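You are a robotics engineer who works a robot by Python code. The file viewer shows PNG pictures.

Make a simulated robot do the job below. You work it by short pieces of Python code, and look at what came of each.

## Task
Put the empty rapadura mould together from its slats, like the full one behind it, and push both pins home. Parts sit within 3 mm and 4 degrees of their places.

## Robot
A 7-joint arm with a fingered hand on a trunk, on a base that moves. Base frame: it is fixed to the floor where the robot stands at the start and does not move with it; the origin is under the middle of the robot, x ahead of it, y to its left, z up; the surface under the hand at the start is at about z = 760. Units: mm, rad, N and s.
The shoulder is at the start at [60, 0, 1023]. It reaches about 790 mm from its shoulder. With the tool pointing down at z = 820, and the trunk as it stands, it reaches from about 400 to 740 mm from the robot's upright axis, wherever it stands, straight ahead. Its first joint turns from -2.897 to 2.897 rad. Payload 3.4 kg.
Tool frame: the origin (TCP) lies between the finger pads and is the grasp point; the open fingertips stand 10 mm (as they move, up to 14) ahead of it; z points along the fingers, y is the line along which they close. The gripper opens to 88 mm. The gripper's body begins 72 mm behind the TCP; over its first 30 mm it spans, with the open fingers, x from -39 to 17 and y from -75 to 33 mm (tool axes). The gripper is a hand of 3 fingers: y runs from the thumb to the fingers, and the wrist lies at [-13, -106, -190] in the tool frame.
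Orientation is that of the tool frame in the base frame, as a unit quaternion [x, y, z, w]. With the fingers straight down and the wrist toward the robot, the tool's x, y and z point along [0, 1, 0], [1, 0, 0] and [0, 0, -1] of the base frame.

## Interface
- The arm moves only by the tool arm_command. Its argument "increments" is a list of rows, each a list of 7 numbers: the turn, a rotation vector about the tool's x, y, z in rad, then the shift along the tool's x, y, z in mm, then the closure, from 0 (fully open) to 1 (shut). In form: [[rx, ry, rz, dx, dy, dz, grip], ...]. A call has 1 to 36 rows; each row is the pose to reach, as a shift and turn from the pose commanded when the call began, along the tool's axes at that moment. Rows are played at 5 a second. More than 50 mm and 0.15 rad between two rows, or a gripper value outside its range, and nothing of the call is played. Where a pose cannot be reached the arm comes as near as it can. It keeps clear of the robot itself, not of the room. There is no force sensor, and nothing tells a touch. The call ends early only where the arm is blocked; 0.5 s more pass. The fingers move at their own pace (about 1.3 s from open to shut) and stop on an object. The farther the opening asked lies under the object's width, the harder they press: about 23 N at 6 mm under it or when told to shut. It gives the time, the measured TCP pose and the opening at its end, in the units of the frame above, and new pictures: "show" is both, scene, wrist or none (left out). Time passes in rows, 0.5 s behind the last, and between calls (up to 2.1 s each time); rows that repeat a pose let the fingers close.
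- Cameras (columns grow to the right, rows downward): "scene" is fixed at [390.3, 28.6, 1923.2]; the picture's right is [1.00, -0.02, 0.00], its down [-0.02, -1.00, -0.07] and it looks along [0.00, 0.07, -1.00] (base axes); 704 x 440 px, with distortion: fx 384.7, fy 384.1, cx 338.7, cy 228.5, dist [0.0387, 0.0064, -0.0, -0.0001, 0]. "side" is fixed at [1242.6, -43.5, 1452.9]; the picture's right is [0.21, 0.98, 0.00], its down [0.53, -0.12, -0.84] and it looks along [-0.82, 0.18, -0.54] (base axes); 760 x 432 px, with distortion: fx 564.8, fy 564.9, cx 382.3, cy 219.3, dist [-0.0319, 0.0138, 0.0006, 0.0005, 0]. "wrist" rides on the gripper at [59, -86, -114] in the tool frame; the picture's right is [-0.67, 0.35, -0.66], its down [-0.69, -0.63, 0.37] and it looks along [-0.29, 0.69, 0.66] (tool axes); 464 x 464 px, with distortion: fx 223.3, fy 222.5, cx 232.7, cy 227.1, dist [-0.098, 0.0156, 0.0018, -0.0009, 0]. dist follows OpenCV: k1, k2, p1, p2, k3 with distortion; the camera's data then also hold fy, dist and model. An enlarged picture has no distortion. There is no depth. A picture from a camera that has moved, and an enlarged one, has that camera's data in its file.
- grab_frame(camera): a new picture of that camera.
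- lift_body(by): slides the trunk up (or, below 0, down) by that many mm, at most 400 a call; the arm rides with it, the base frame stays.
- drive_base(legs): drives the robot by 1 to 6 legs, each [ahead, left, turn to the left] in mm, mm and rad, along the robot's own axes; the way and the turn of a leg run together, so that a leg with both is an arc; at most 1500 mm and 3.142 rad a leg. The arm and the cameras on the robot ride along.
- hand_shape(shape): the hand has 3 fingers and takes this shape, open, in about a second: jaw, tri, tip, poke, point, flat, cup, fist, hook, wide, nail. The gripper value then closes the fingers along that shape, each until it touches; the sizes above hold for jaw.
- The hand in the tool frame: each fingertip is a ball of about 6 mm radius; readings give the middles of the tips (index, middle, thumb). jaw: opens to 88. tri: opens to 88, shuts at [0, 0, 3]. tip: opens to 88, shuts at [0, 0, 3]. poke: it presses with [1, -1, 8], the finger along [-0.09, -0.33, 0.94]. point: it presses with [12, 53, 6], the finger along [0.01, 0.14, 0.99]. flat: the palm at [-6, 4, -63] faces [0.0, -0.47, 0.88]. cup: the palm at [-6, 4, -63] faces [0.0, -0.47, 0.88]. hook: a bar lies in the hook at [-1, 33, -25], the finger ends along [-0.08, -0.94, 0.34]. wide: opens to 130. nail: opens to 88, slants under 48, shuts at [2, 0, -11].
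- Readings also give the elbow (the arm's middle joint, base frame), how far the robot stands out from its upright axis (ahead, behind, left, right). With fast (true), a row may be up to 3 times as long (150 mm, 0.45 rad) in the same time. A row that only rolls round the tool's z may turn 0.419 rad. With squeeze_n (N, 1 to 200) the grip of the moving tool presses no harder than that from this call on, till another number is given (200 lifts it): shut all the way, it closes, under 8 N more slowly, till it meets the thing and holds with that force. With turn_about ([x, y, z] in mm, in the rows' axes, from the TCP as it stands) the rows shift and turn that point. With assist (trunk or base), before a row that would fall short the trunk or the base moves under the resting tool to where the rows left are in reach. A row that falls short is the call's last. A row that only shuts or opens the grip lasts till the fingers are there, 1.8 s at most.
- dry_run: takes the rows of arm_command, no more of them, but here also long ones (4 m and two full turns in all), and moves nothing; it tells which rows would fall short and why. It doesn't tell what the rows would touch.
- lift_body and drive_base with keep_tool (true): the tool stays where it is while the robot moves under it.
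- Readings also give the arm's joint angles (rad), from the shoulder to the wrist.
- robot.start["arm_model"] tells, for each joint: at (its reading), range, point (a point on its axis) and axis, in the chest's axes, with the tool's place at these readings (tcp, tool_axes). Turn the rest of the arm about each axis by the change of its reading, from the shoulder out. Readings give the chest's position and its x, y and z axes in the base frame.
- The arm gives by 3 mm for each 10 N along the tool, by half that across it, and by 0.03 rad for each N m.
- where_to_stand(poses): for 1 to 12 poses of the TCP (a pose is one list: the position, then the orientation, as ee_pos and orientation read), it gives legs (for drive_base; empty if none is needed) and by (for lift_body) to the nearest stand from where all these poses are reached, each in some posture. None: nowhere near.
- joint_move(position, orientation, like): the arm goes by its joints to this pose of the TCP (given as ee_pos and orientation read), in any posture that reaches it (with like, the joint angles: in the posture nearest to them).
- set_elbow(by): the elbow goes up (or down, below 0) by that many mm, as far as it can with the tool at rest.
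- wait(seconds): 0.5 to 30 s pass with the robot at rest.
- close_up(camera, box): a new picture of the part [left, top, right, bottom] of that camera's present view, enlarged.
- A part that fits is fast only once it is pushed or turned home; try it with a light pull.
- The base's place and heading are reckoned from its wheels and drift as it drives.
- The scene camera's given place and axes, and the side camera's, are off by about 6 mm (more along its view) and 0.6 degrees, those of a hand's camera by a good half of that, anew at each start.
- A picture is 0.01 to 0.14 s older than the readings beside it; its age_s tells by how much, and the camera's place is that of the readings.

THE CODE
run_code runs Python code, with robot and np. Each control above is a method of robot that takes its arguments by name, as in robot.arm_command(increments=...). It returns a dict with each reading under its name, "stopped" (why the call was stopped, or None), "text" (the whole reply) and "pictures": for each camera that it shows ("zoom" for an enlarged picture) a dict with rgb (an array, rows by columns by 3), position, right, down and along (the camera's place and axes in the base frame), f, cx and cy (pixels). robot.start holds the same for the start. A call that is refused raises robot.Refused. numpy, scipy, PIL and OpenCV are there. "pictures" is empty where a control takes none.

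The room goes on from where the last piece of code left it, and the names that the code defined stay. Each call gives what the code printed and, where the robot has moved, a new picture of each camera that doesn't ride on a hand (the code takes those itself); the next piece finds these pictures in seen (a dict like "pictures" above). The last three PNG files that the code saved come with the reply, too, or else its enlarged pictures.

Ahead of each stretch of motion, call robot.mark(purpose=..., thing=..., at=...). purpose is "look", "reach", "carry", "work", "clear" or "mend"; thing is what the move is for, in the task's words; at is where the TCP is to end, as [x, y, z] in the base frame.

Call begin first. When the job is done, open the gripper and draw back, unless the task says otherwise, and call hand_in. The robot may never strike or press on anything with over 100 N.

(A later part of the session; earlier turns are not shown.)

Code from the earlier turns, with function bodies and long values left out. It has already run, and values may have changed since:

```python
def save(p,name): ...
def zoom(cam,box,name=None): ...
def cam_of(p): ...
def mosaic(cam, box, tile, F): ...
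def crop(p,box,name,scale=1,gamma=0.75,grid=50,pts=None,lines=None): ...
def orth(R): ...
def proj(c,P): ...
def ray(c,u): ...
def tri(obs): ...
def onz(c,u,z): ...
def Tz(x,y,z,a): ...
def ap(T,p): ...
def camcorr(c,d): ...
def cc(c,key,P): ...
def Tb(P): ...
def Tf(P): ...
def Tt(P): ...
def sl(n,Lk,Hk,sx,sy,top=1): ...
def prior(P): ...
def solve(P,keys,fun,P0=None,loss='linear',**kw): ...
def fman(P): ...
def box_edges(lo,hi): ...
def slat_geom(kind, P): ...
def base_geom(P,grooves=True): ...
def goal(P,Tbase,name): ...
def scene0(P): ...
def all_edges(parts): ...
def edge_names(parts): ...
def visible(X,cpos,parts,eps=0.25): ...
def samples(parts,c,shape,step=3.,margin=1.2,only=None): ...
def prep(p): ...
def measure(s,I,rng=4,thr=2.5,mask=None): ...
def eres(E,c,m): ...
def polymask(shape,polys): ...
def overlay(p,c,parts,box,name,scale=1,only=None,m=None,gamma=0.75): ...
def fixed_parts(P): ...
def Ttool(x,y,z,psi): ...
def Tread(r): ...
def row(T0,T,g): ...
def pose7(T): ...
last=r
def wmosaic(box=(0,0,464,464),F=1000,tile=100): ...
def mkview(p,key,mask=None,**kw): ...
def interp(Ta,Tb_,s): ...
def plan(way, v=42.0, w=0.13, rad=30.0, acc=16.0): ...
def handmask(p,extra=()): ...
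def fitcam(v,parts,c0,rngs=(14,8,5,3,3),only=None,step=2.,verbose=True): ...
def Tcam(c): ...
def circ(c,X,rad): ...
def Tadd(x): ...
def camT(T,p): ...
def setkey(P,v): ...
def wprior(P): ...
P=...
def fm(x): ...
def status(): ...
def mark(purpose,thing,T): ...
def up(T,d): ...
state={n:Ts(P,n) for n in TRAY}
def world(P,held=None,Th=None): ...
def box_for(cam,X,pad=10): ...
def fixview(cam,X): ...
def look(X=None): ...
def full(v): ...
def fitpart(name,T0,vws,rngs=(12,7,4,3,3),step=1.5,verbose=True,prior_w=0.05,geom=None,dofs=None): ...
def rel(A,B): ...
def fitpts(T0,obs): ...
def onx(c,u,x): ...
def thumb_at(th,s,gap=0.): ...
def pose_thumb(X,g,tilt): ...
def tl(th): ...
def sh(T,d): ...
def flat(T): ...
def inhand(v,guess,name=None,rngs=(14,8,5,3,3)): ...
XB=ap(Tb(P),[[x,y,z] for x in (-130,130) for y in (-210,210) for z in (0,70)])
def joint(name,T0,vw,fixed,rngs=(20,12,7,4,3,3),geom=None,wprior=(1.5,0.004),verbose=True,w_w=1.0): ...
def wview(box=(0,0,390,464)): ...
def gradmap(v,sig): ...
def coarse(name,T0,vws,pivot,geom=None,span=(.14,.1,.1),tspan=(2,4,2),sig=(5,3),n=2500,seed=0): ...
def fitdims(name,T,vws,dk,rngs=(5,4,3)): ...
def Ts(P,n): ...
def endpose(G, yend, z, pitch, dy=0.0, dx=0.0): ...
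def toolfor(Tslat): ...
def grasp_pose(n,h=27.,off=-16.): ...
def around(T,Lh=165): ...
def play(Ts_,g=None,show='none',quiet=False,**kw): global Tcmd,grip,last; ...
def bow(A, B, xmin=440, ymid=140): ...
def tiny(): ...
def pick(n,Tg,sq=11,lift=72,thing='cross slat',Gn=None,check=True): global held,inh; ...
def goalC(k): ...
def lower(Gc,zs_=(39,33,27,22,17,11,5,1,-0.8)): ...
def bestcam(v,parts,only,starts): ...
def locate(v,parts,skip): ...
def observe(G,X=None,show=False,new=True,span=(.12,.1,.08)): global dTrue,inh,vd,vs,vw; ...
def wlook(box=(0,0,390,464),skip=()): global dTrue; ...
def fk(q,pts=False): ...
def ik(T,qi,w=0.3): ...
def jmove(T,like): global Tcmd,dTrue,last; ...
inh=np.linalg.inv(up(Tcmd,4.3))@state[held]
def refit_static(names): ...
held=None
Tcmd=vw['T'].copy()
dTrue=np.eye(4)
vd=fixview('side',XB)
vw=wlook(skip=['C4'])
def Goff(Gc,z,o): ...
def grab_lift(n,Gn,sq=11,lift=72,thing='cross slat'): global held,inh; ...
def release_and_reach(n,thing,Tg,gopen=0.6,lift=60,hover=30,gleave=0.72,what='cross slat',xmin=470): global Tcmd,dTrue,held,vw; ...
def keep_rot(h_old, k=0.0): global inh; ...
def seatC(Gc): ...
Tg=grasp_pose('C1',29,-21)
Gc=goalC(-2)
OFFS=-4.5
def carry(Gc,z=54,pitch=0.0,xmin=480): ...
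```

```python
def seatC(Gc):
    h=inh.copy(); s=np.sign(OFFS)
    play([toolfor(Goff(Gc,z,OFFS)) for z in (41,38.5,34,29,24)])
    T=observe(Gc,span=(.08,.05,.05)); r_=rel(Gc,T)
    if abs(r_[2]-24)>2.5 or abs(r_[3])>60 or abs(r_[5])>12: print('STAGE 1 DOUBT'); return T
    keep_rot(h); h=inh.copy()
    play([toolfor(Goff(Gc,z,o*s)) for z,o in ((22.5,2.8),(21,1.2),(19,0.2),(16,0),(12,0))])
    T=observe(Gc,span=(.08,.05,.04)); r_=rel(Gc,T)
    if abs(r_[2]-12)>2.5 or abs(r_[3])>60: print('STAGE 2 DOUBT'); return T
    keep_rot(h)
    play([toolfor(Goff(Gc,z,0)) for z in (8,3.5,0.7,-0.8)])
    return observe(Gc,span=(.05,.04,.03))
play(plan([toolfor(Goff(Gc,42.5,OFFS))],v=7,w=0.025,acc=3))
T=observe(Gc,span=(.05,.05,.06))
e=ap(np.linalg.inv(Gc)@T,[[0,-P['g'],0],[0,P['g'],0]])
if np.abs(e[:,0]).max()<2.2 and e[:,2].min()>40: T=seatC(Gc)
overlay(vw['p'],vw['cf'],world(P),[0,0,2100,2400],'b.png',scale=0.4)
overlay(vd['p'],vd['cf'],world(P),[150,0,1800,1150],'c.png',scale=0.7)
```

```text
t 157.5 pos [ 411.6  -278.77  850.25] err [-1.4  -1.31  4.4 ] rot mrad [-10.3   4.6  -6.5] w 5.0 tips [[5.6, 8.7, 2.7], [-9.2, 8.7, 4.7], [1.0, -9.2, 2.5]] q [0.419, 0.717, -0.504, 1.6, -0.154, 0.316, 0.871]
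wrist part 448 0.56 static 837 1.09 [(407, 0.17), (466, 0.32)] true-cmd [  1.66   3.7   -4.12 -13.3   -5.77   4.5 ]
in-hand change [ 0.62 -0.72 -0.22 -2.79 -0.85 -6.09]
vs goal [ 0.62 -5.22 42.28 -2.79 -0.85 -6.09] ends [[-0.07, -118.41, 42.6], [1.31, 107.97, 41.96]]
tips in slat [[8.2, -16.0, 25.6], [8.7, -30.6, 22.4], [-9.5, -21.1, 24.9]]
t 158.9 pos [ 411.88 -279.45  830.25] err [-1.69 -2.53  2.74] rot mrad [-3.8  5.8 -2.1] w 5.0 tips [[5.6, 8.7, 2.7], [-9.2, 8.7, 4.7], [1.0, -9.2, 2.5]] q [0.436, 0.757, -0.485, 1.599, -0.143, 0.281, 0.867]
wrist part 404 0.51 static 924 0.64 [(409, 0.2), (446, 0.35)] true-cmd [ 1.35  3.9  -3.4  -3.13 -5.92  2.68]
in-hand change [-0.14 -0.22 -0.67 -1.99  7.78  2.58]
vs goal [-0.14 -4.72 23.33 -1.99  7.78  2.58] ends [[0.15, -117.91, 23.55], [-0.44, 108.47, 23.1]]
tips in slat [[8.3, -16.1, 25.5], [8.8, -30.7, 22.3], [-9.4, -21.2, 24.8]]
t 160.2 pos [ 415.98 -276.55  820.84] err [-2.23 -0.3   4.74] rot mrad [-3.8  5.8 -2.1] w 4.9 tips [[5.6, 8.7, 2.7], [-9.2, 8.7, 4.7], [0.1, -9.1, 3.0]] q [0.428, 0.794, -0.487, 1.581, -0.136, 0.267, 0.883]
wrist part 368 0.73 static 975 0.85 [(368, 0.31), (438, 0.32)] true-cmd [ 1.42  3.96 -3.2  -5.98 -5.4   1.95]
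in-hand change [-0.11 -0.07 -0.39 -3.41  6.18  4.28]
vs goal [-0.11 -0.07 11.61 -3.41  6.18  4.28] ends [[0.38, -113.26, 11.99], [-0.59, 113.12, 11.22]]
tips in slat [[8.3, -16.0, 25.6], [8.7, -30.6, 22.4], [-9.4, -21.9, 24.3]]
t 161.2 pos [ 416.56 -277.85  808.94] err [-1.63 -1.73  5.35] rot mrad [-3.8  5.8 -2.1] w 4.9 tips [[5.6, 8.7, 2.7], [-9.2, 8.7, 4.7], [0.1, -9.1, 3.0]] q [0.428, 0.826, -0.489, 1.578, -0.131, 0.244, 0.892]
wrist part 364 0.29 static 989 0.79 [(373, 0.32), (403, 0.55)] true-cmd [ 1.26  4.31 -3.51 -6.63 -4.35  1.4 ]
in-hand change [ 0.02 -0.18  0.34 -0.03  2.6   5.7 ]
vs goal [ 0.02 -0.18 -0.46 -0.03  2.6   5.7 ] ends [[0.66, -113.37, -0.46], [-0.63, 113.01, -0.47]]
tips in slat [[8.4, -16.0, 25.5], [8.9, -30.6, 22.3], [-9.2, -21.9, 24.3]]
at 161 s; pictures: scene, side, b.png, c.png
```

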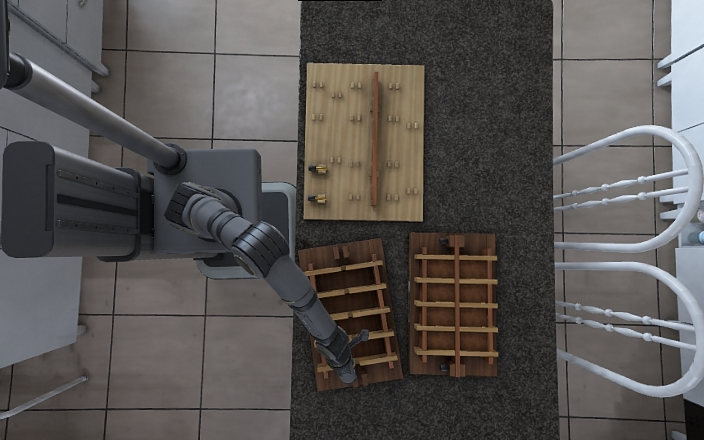

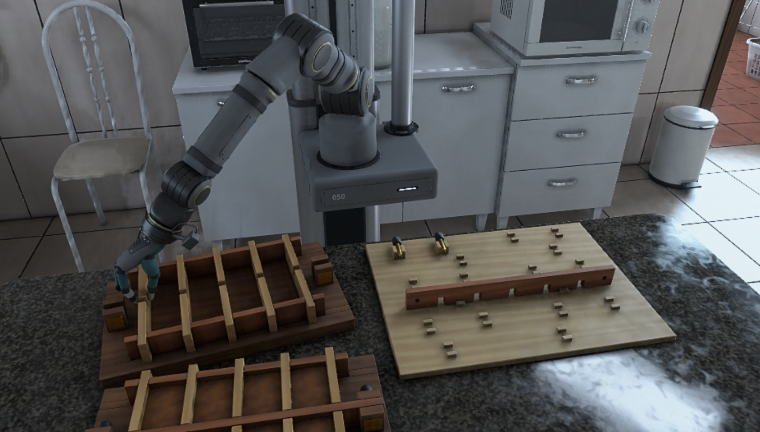

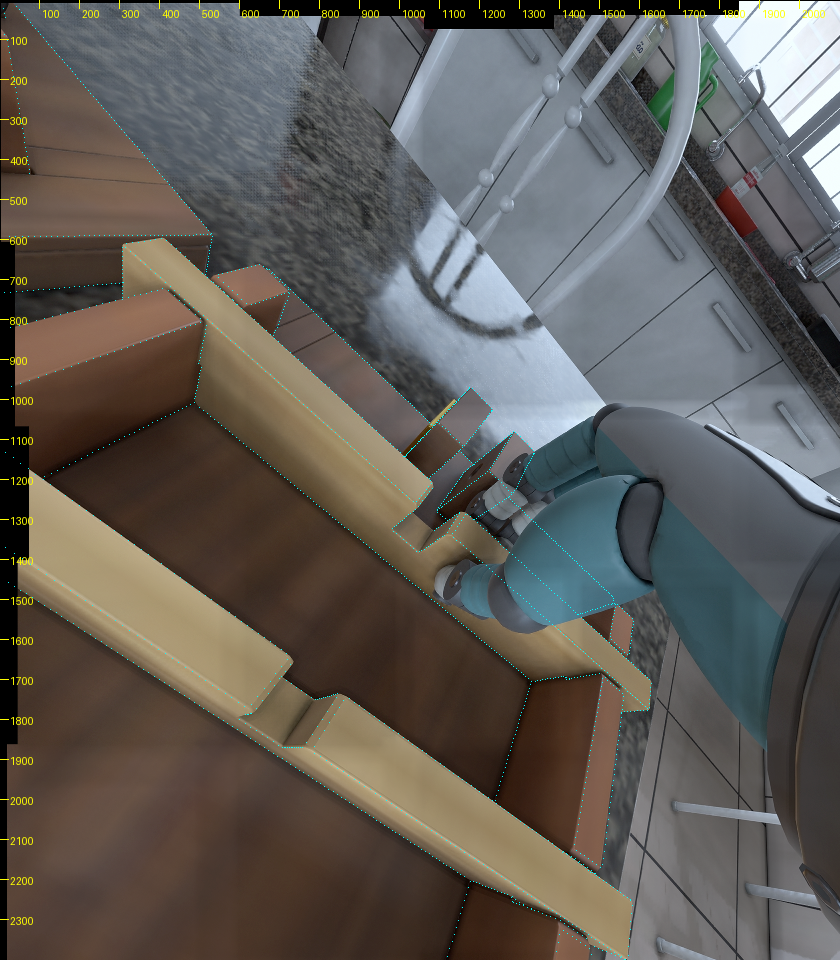

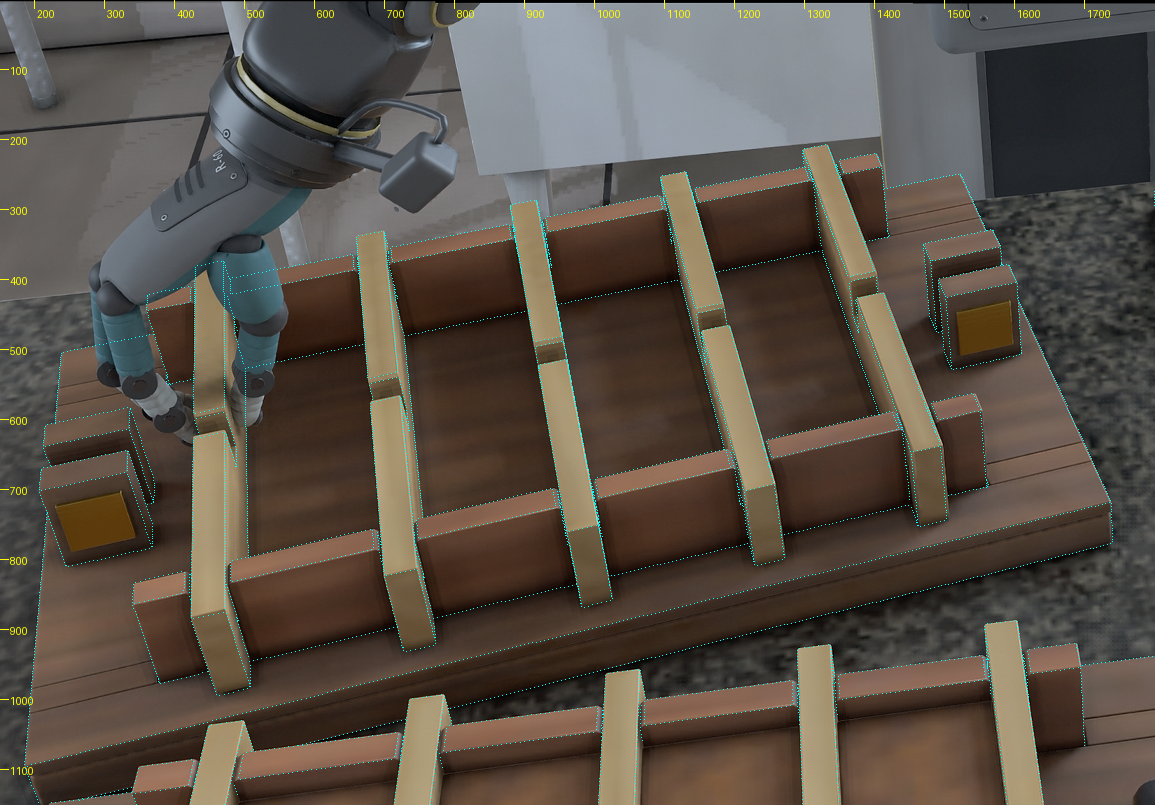

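```python
Tg=grasp_pose('B',34.5,0.7)
release_and_reach('B','top bar',Tg,gleave=0.8,hover=24)
overlay(vw['p'],vw['cf'],world(P),[0,0,2100,2400],'a.png',scale=0.35)
Gb=goal(P,Tb(P),'B'); LB=P['BL']/2
vs=fixview('scene',XB); vd=fixview('side',XB)
play(plan([up(Tg,14),sh(Tg,[0.3,0,0])],v=12,acc=6,rad=6),quiet=True)
play([Tcmd],g=1.0,squeeze_n=12)
vw=wlook(skip=['B'])
state['B']=fitpart('B',state['B'],[vw],rngs=(7,4,3)); print(rel(Ts(P,'B'),state['B']))
print('tips in slat',ap(np.linalg.inv(state['B'])@vw['T'],last['fingertips']).round(1).tolist())
overlay(vs['p'],vs['cf'],world(P),[50,30,800,1050],'b.png',scale=1)
overlay(vd['p'],vd['cf'],world(P),[150,0,1800,1150],'c.png',scale=0.7)
```

```text
t 166.9 pos [512.63 370.44 826.9 ] err [ 1.09 -0.89  0.31] rot mrad [-9.2 -0.3 -3.5] w 31.6 tips [[4.3, 22.9, 4.1], [-8.7, 22.5, 3.7], [-0.2, -23.7, 3.3]] q [-0.972, 0.641, -0.51, 1.808, -0.394, 0.255, 1.028]
true-cmd [-0.35  0.97  0.5  -2.66 -8.05  0.24]
tips in slat [[24.1, 4.6, 53.9], [23.7, -8.4, 54.4], [-22.5, 0.1, 54.8]]
t 169.6 pos [511.31 371.56 802.71] err [-0.53  0.23  0.11] rot mrad [-3.5  5.2 -0.7] w 6.8 tips [[5.7, 8.8, 2.9], [-9.2, 9.2, 4.5], [1.2, -10.4, 1.8]] q [-0.967, 0.703, -0.504, 1.803, -0.38, 0.202, 1.049]
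true-cmd [ 1.16  0.12  0.81  5.85 -2.78  1.84]
B fit [(606, np.float64(0.24))]
[ 0.11  1.16 -0.61 -3.07 -1.65 -6.07]
tips in slat [[9.2, 6.4, 31.3], [9.7, -8.5, 29.7], [-9.9, 1.8, 32.6]]
at 170 s; pictures: scene, side, a.png, b.png, c.png
```

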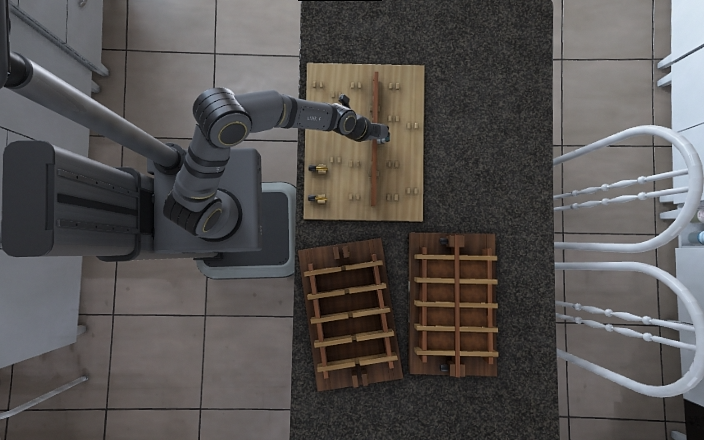

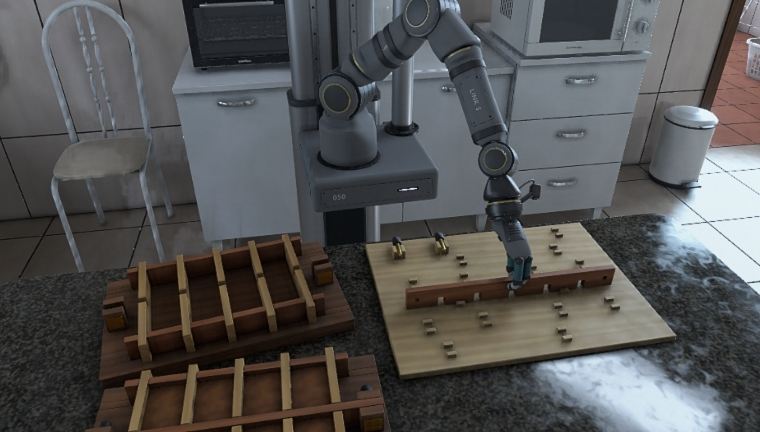

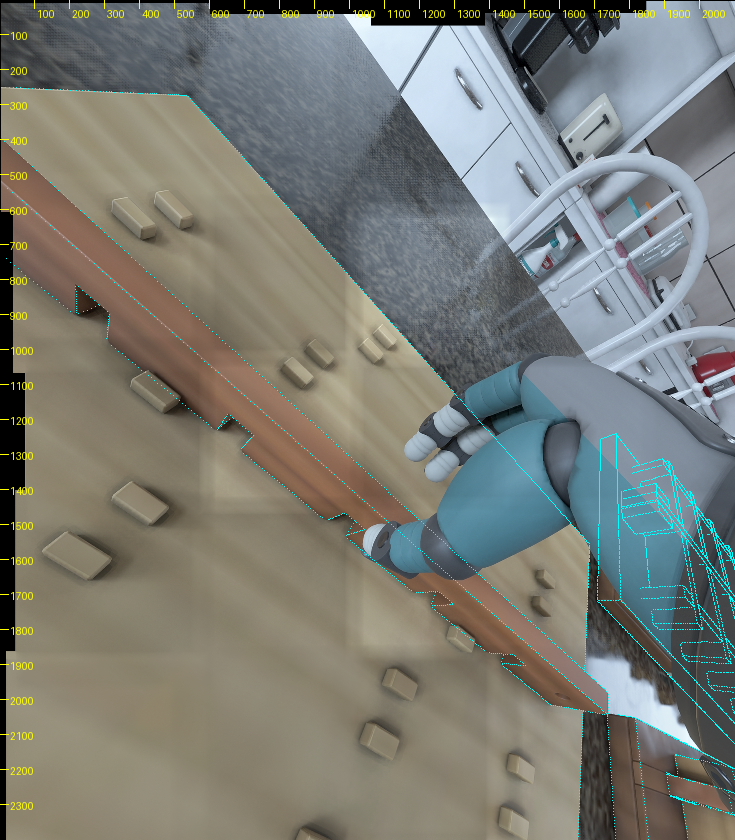

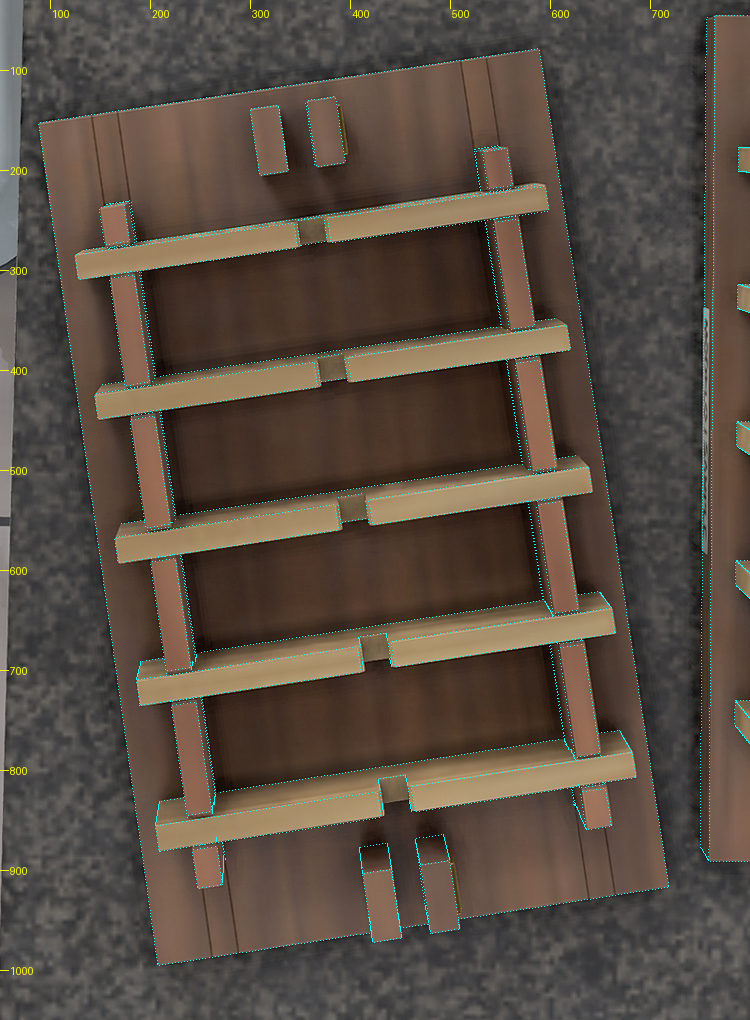

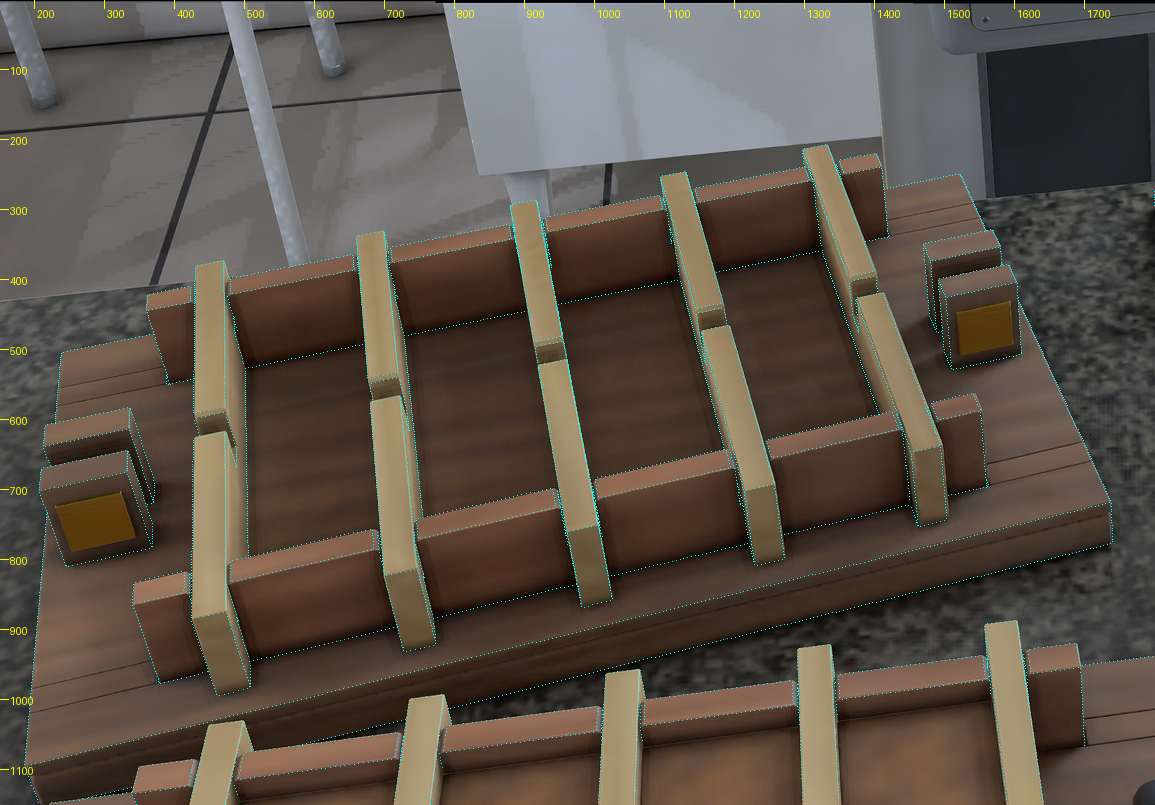

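```python
held='B'; inh=np.linalg.inv(Tcmd)@state['B']
mark('carry','top bar',toolfor(up(Gb,16)))
play([up(Tcmd,2),up(Tcmd,5.5)])
T=observe(up(Ts(P,'B'),5.5),X=around(Tcmd@inh,205),span=(.04,.12,.04))
tp=ap(np.linalg.inv(T)@vw['T'],last['fingertips'])
if tp[:,2].max()<33.6 and last['grip_width']>4:
    play(plan([up(Tcmd,25)],v=14,acc=7))
    T=observe(up(Ts(P,'B'),30.5),X=around(Tcmd@inh,205),span=(.06,.12,.06))
overlay(vw['p'],vw['cf'],world(P),[0,0,2100,2400],'a.png',scale=0.4)
```

```text
t 171.0 pos [512.32 371.45 809.2 ] err [0.47 0.12 1.11] rot mrad [-0.6  5.2 -0.7] w 6.8 tips [[5.7, 8.8, 2.9], [-9.2, 9.2, 4.5], [1.5, -10.2, 1.4]] q [-0.965, 0.686, -0.503, 1.806, -0.382, 0.213, 1.04]
wrist part 584 0.28 static 378 0.17 [(580, 0.65), (914, 0.41)] true-cmd [ 0.21 -0.49  0.83  4.76  0.32  0.05]
in-hand change [ -0.49  -0.52   0.04  17.41 -10.16   1.42]
vs goal [ -0.39   0.64  -0.56  14.31 -11.85  -4.62] ends [[-1.29, -197.87, -3.41], [0.51, 199.16, 2.28]]
tips in slat [[9.4, 6.5, 31.1], [9.9, -8.4, 29.7], [-9.5, 2.2, 33.0]]
t 172.1 pos [511.53 369.74 834.2 ] err [-0.31 -1.59  1.11] rot mrad [-0.6  5.2 -0.7] w 6.8 tips [[5.7, 8.8, 2.9], [-9.2, 9.2, 4.5], [1.5, -10.2, 1.4]] q [-0.953, 0.613, -0.489, 1.808, -0.384, 0.274, 1.002]
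wrist part 615 0.43 static 588 0.3 [(611, 0.47), (940, 0.52)] true-cmd [ 0.07  0.1  -0.42  6.97 -0.33  0.2 ]
in-hand change [  0.22  -0.78   1.53 -12.6    6.5  -21.82]
vs goal [ -0.19  -0.16   0.96   1.85  -5.16 -26.46] ends [[-5.44, -198.63, 0.58], [5.06, 198.3, 1.34]]
tips in slat [[9.5, 7.0, 30.9], [10.2, -7.9, 29.4], [-9.4, 2.3, 32.7]]
at 172 s; pictures: scene, side, a.png
```

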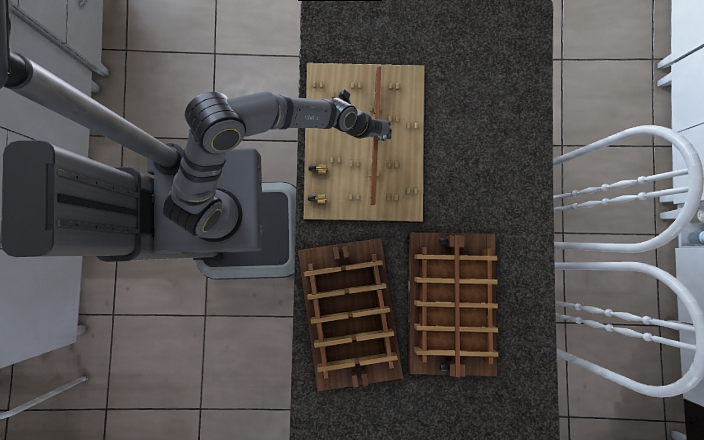

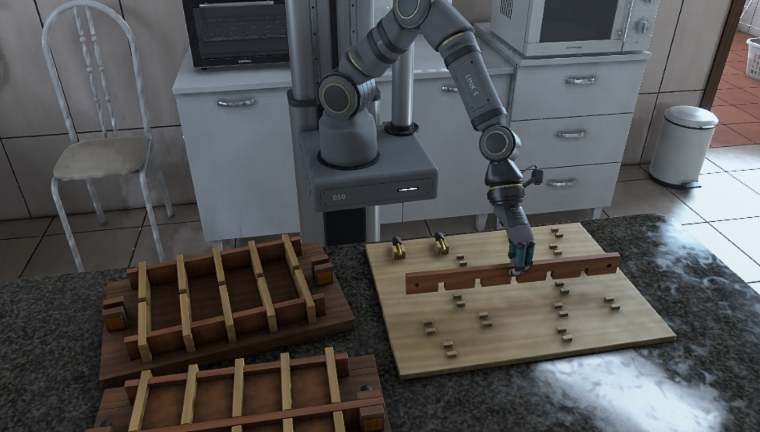

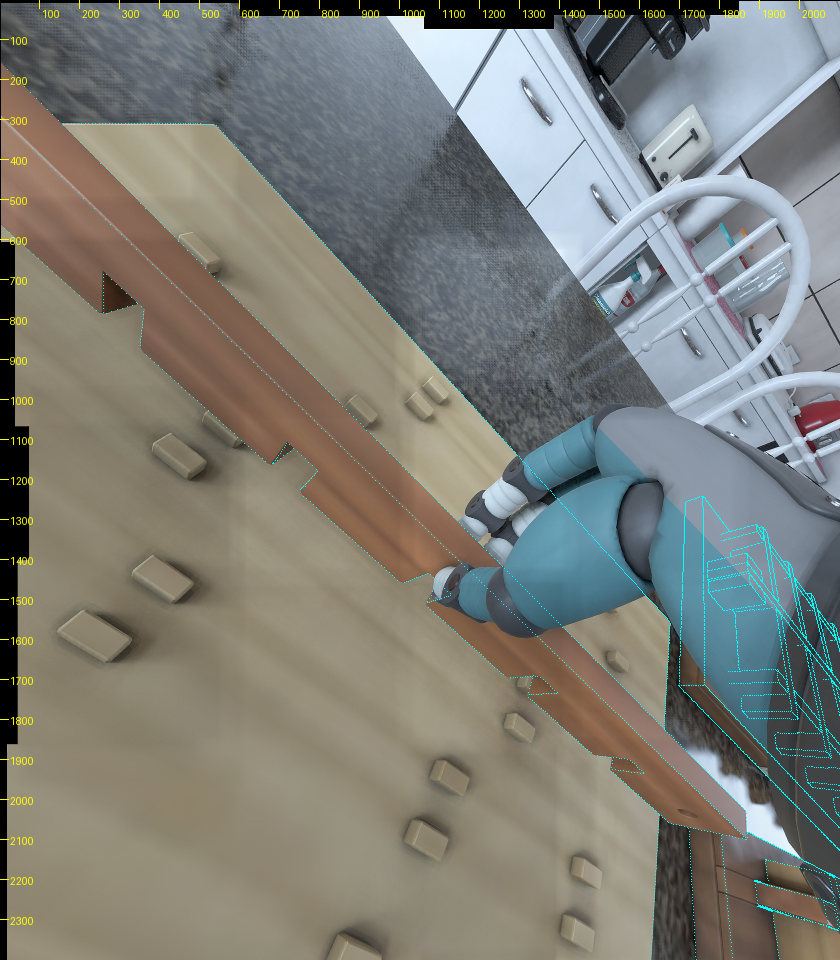

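```python
OFFS=4.5
w2=toolfor(Goff(Gb,60,OFFS)@Tadd([0,0,0,-.02,0,0])); w1=up(w2,12)
a=up(Tcmd,54); a=interp(a,w1,0.06); a[2,3]=Tcmd[2,3]+54
path=plan([a]+bow(a,w1,480)+[w1,w2],v=36,w=0.1,rad=35,acc=7); print(len(path))
play(path)
T=observe(Gb,span=(.08,.1,.08))
overlay(vw['p'],vw['cf'],world(P),[0,0,2100,2400],'a.png',scale=0.4)
overlay(vs['p'],vs['cf'],world(P),[50,30,800,1050],'b.png',scale=0.9)
overlay(vd['p'],vd['cf'],world(P),[150,0,1800,1150],'c.png',scale=0.7)
```

```text
20
t 177.4 pos [ 423.61 -137.61  873.13] err [-1.47  0.27 -0.61] rot mrad [-0.1  5.3 -5.1] w 6.9 tips [[5.7, 8.8, 2.9], [-9.2, 9.2, 4.5], [0.9, -9.8, 1.8]] q [1.218, 0.504, 0.424, 1.799, 0.597, 0.593, -1.485]
wrist part 676 0.27 static 4388 0.49 [(340, 0.83), (862, 0.21)] true-cmd [-1.7   0.51  1.2   4.42 -1.15  4.12]
in-hand change [  0.42  -1.97  -1.72  -9.19   2.49 -11.29]
vs goal [  0.42   2.5   58.32 -29.19   2.38 -11.32] ends [[-1.82, -195.94, 64.12], [2.66, 200.94, 52.52]]
tips in slat [[9.4, 7.0, 31.1], [10.3, -7.9, 29.5], [-9.0, 1.5, 32.3]]
at 177 s; pictures: scene, side, a.png, b.png, c.png
```

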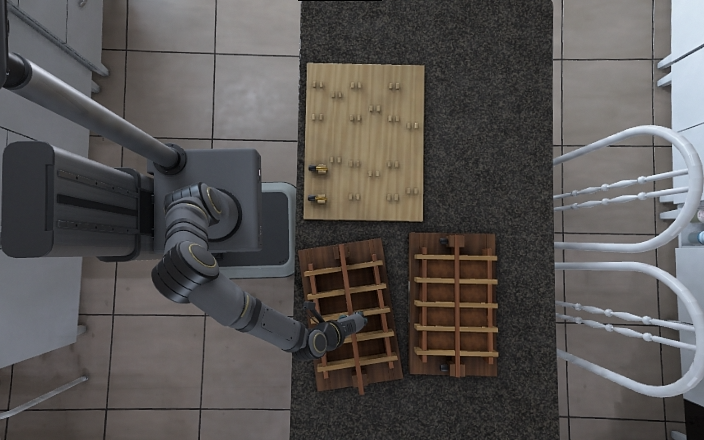

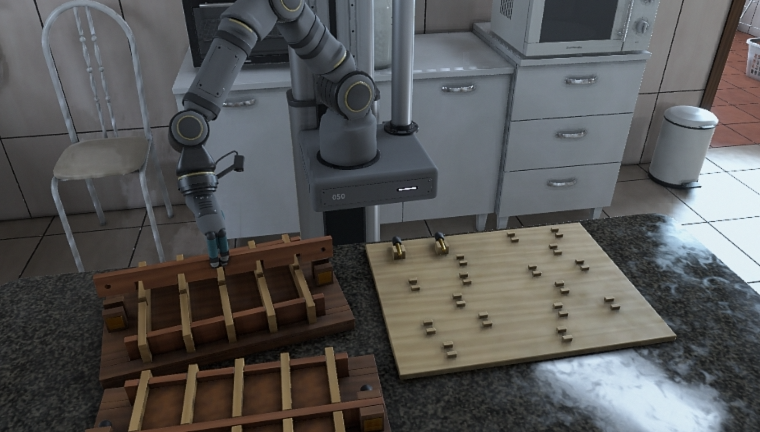

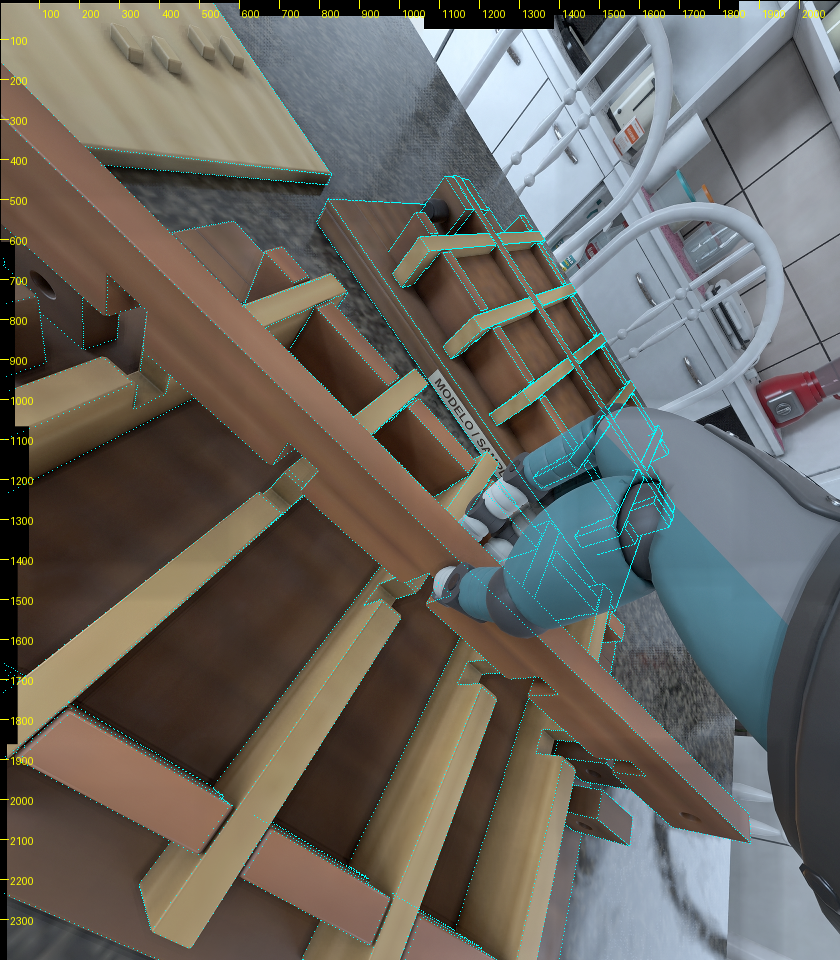

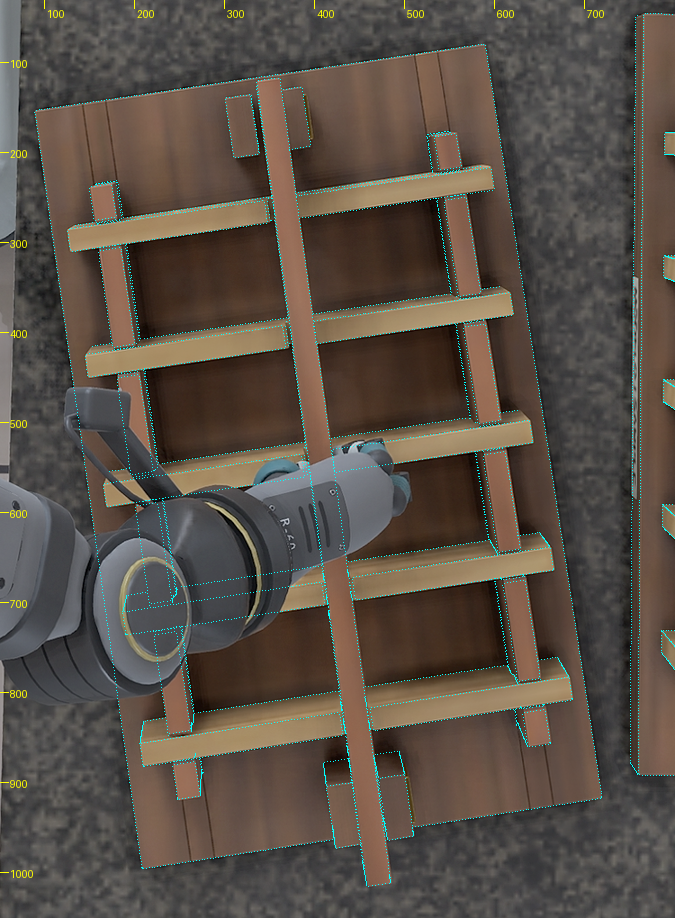

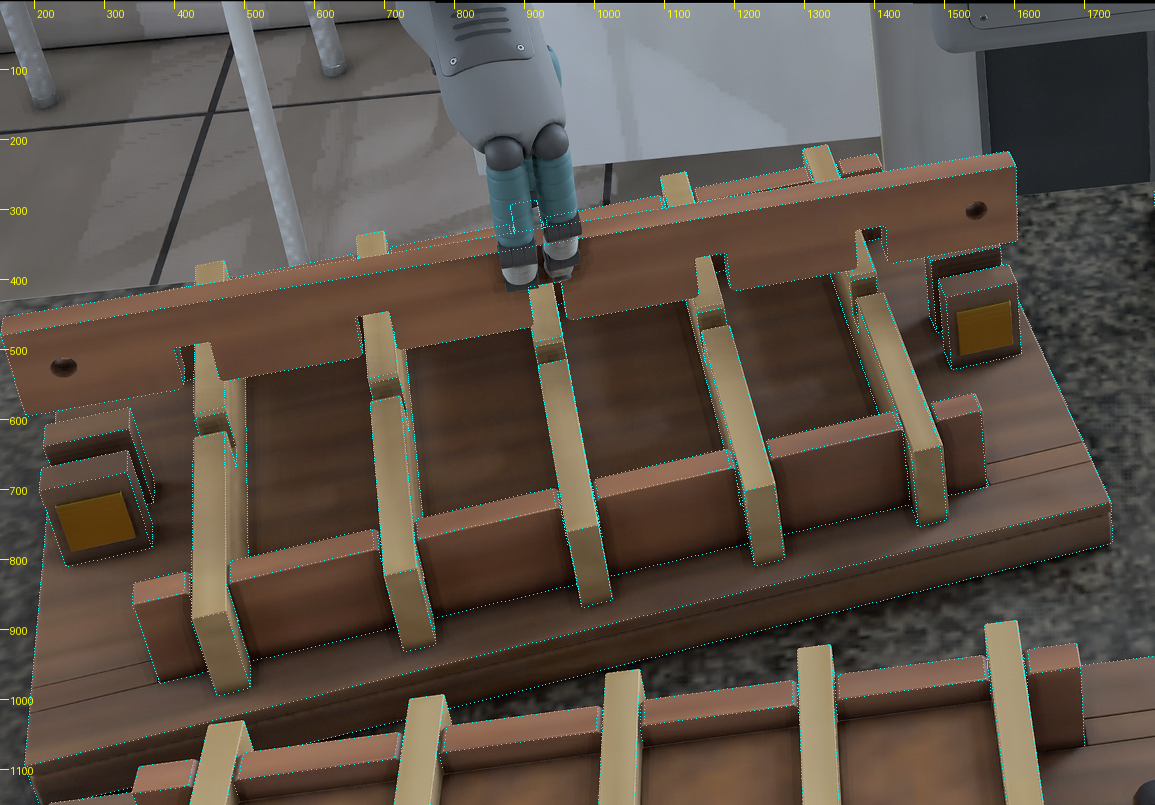

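```python
def barpose(zend,pitch,o): return endpose(Gb,LB,zend,pitch,dy=o)
play(plan([toolfor(barpose(42,-.03,OFFS))],v=6,w=0.02,acc=3))
T=observe(Gb,span=(.04,.04,.04))
for n in ('C2','C3','C4','C5','C1'):
    T_=fitpart(n,state[n],[vw,vs,vd],rngs=(5,3,3),verbose=False); state[n]=T_; print(n,'notch',ap(np.linalg.inv(Tb(P))@T_,[0,0,P['CH']]),rel(goalC({'C2':2,'C3':1,'C4':0,'C5':-1,'C1':-2}[n]),T_))
tiny()
```

```text
t 178.5 pos [ 423.41 -135.3   862.23] err [-0.87  0.54 -1.14] rot mrad [ 4.7  6.6 -2.1] w 7.1 tips [[4.1, 8.5, 3.7], [-8.8, 8.2, 3.1], [0.9, -9.8, 1.8]] q [1.227, 0.529, 0.435, 1.805, 0.606, 0.583, -1.518]
wrist part 735 0.27 static 4239 0.51 [(368, 0.75), (871, 0.18)] true-cmd [-1.09  0.81  1.14  4.56  7.35 -0.04]
in-hand change [  0.25   0.21   0.32  -1.45  -4.03 -51.66]
vs goal [  0.25   4.81  48.26 -31.45  -4.81 -51.6 ] ends [[-10.0, -193.37, 54.48], [10.5, 202.98, 42.05]]
tips in slat [[8.9, 6.3, 30.1], [9.8, -6.6, 30.5], [-9.0, 1.4, 32.1]]
C2 notch [  0.25 134.53  40.17] [-0.02  0.43 -0.13 -2.05 -0.16  4.22]
C3 notch [ 0.15 67.79 40.54] [-0.36  0.31  0.24 -0.82 -4.1   3.12]
C4 notch [ 0.07 -0.   40.43] [ 0.09  0.29  0.13  2.17 -1.3   3.1 ]
C5 notch [  0.6  -66.92  40.12] [-0.24  0.7  -0.18  0.77 -1.09  3.61]
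C1 notch [  -0.05 -134.15   40.07] [-0.21 -0.08 -0.23 -0.82 -1.97  5.12]
at 178 s; pictures: scene, side, t.png
```

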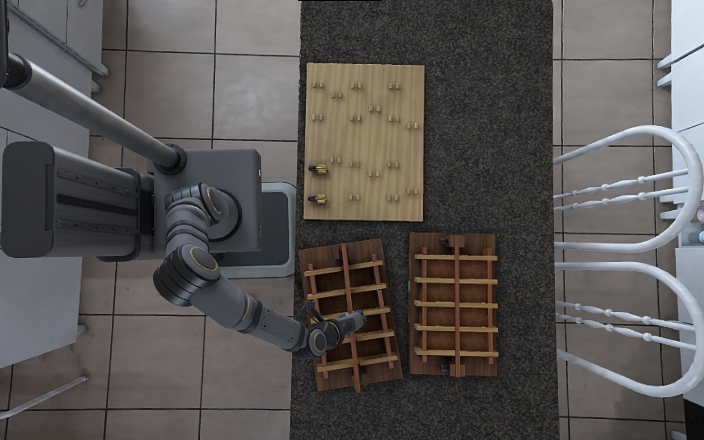

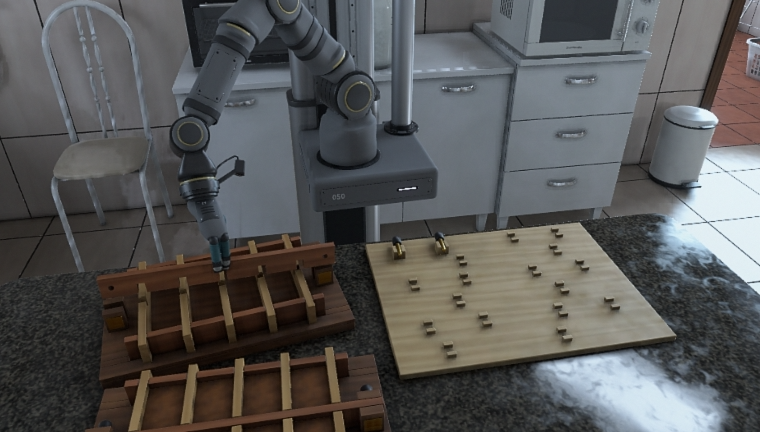

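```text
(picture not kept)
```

```python
T=observe(Gb,span=(.02,.02,.04))
play(plan([toolfor(barpose(42,-.03,OFFS))],v=6,w=0.02,acc=2.5))
T=observe(Gb,span=(.04,.04,.07)); tiny()
```

```text
wrist part 731 0.26 static 4359 0.43 [(362, 0.63), (871, 0.17)] true-cmd [-1.08  0.86  1.06  4.91  7.47 -0.05]
in-hand change [ 0.04  0.01  0.05  0.03  0.52 -0.03]
vs goal [  0.29   4.82  48.31 -31.4   -4.29 -51.64] ends [[-9.97, -193.36, 54.52], [10.55, 202.99, 42.1]]
tips in slat [[8.9, 6.3, 30.1], [9.8, -6.6, 30.5], [-9.0, 1.4, 32.2]]
t 179.8 pos [ 422.71 -135.5   862.54] err [-1.31  0.66 -0.49] rot mrad [ 3.9  2.  -8.3] w 7.5 tips [[4.1, 8.5, 3.7], [-9.9, 8.6, 3.2], [-0.3, -10.5, 1.9]] q [1.232, 0.546, 0.438, 1.778, 0.59, 0.618, -1.546]
wrist part 711 0.22 static 4406 0.47 [(350, 0.41), (878, 0.13)] true-cmd [-2.03  0.87  0.66 -0.55  5.54  5.85]
in-hand change [-0.13 -1.34  0.6  -7.28  3.57 -5.96]
vs goal [ -0.13   3.26  48.6  -37.28   3.48  -6.01] ends [[-1.31, -195.13, 56.0], [1.05, 201.66, 41.19]]
tips in slat [[9.1, 6.4, 30.0], [10.4, -7.5, 30.2], [-9.5, 0.3, 31.8]]
at 180 s; pictures: scene, side, t.png
```

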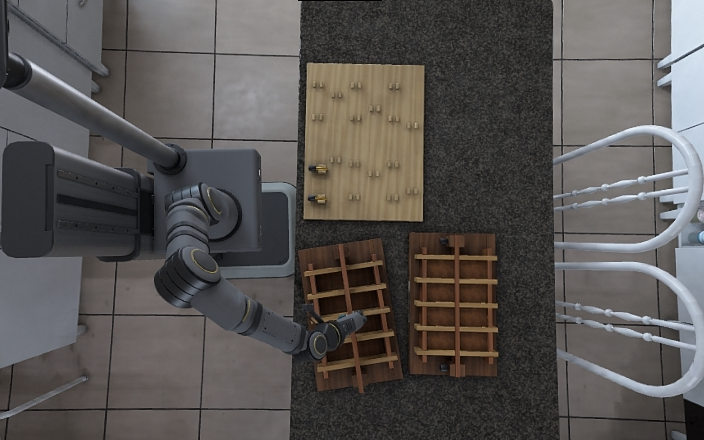

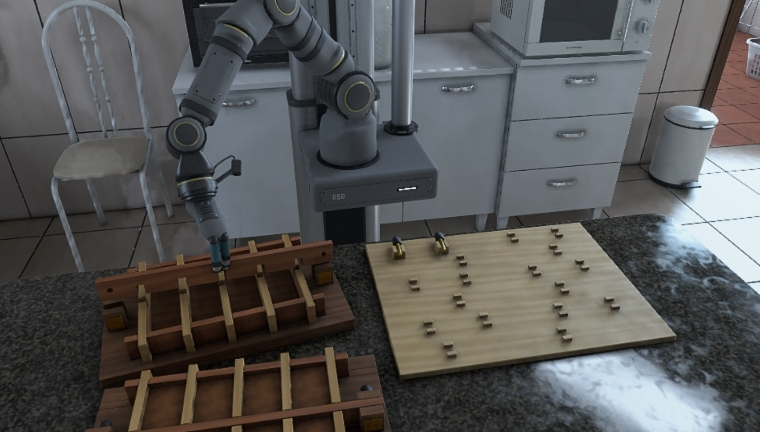

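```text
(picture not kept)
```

```python
play([toolfor(barpose(z,-.037,4.0)) for z in (41.2,40.3,38.5,36,33.5)])
T=observe(Gb,span=(.05,.04,.05))
overlay(vd['p'],vd['cf'],world(P),[150,0,1800,1150],'c.png',scale=0.7)
```

```text
t 181.4 pos [ 422.7  -134.59  854.44] err [-1.2   0.71 -0.84] rot mrad [ 3.2  5.5 -4.4] w 8.2 tips [[4.1, 8.5, 3.7], [-10.6, 9.0, 2.4], [-1.5, -10.9, 1.6]] q [1.237, 0.567, 0.443, 1.782, 0.592, 0.606, -1.569]
wrist part 680 0.29 static 4360 0.42 [(350, 0.46), (878, 0.15)] true-cmd [-1.86  0.23  0.95  2.24  6.57  3.15]
in-hand change [-1.2   0.66 -0.04 33.08 13.9  55.45]
vs goal [-1.2   4.8  40.78 -3.91 14.92 55.18] ends [[9.76, -193.44, 41.47], [-12.15, 203.03, 40.09]]
tips in slat [[9.5, 6.4, 29.7], [10.5, -8.3, 31.2], [-9.7, 0.1, 31.7]]
at 181 s; pictures: scene, side, c.png
```

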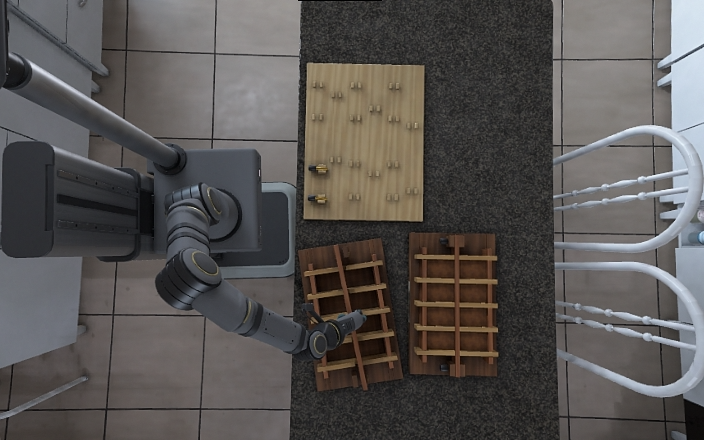

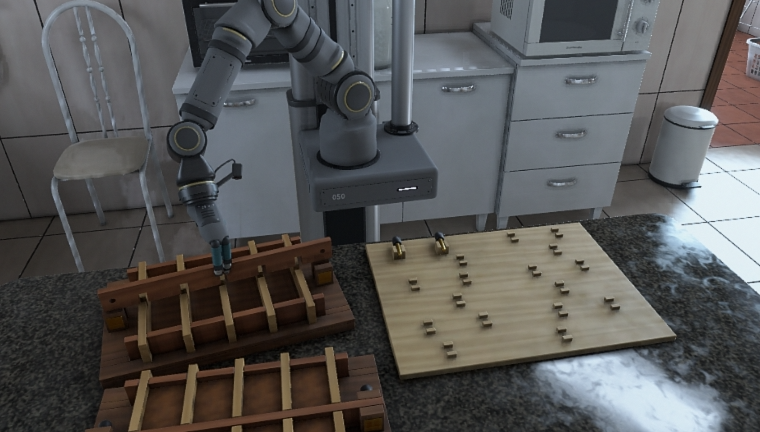

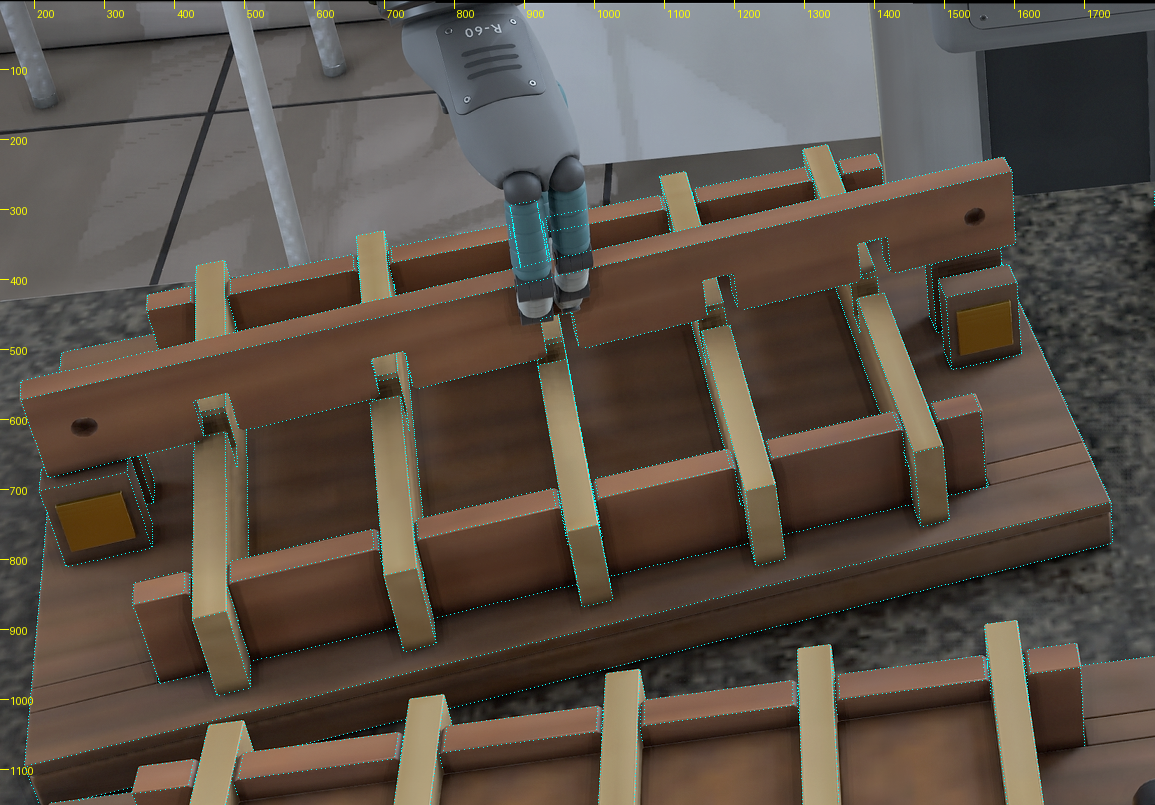

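```python
mark('mend','top bar',Tcmd)
Tnow=state['B'].copy()
def about(T,rot,shift):
    # turn the hand about the bar's middle (goal axes) and shift it
    C=Gb.copy(); C[:3,3]=ap(Tnow,[0,0,0]); return C@Tadd(np.r_[shift,rot])@np.linalg.inv(C)@T
T0_=Tcmd.copy()
rows=[about(T0_,[-.010,-.007,-.004],[.5,0,1.5]),about(T0_,[-.018,-.014,-.012],[1.1,0,2.8])]
rows+=[about(T0_,[-.018,-.014,a],[1.2,0,2.8]) for a in (-.022,-.032,-.041,-.049,-.056,-.063,-.069)]
play(rows)
inh=np.linalg.inv(Tcmd)@(Gb@Tadd([0,4.5,43.5,-.035,0,0]))
T=observe(Gb,span=(.05,.04,.08))
overlay(vd['p'],vd['cf'],world(P),[150,0,1800,1150],'c.png',scale=0.7)
```

```text
t 183.6 pos [ 423.1  -134.69  857.84] err [-1.74 -0.06 -0.18] rot mrad [ 2.8  3.4 -0.5] w 8.2 tips [[4.1, 8.5, 3.7], [-10.6, 9.0, 2.4], [-1.5, -10.9, 1.6]] q [1.25, 0.529, 0.457, 1.836, 0.637, 0.534, -1.56]
wrist part 685 0.3 static 4345 0.43 [(345, 0.67), (837, 0.17)] true-cmd [-1.76  0.22  0.5   2.04  5.35  0.67]
in-hand change [  0.05  -1.01   0.2  -23.89   7.88  -0.96]
vs goal [  0.05   3.5   43.74 -58.89   7.86  -1.1 ] ends [[-0.12, -194.69, 55.43], [0.22, 201.7, 32.05]]
tips in slat [[9.3, 6.5, 30.3], [10.2, -8.2, 31.3], [-9.9, 0.4, 32.0]]
at 184 s; pictures: scene, side, c.png
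```

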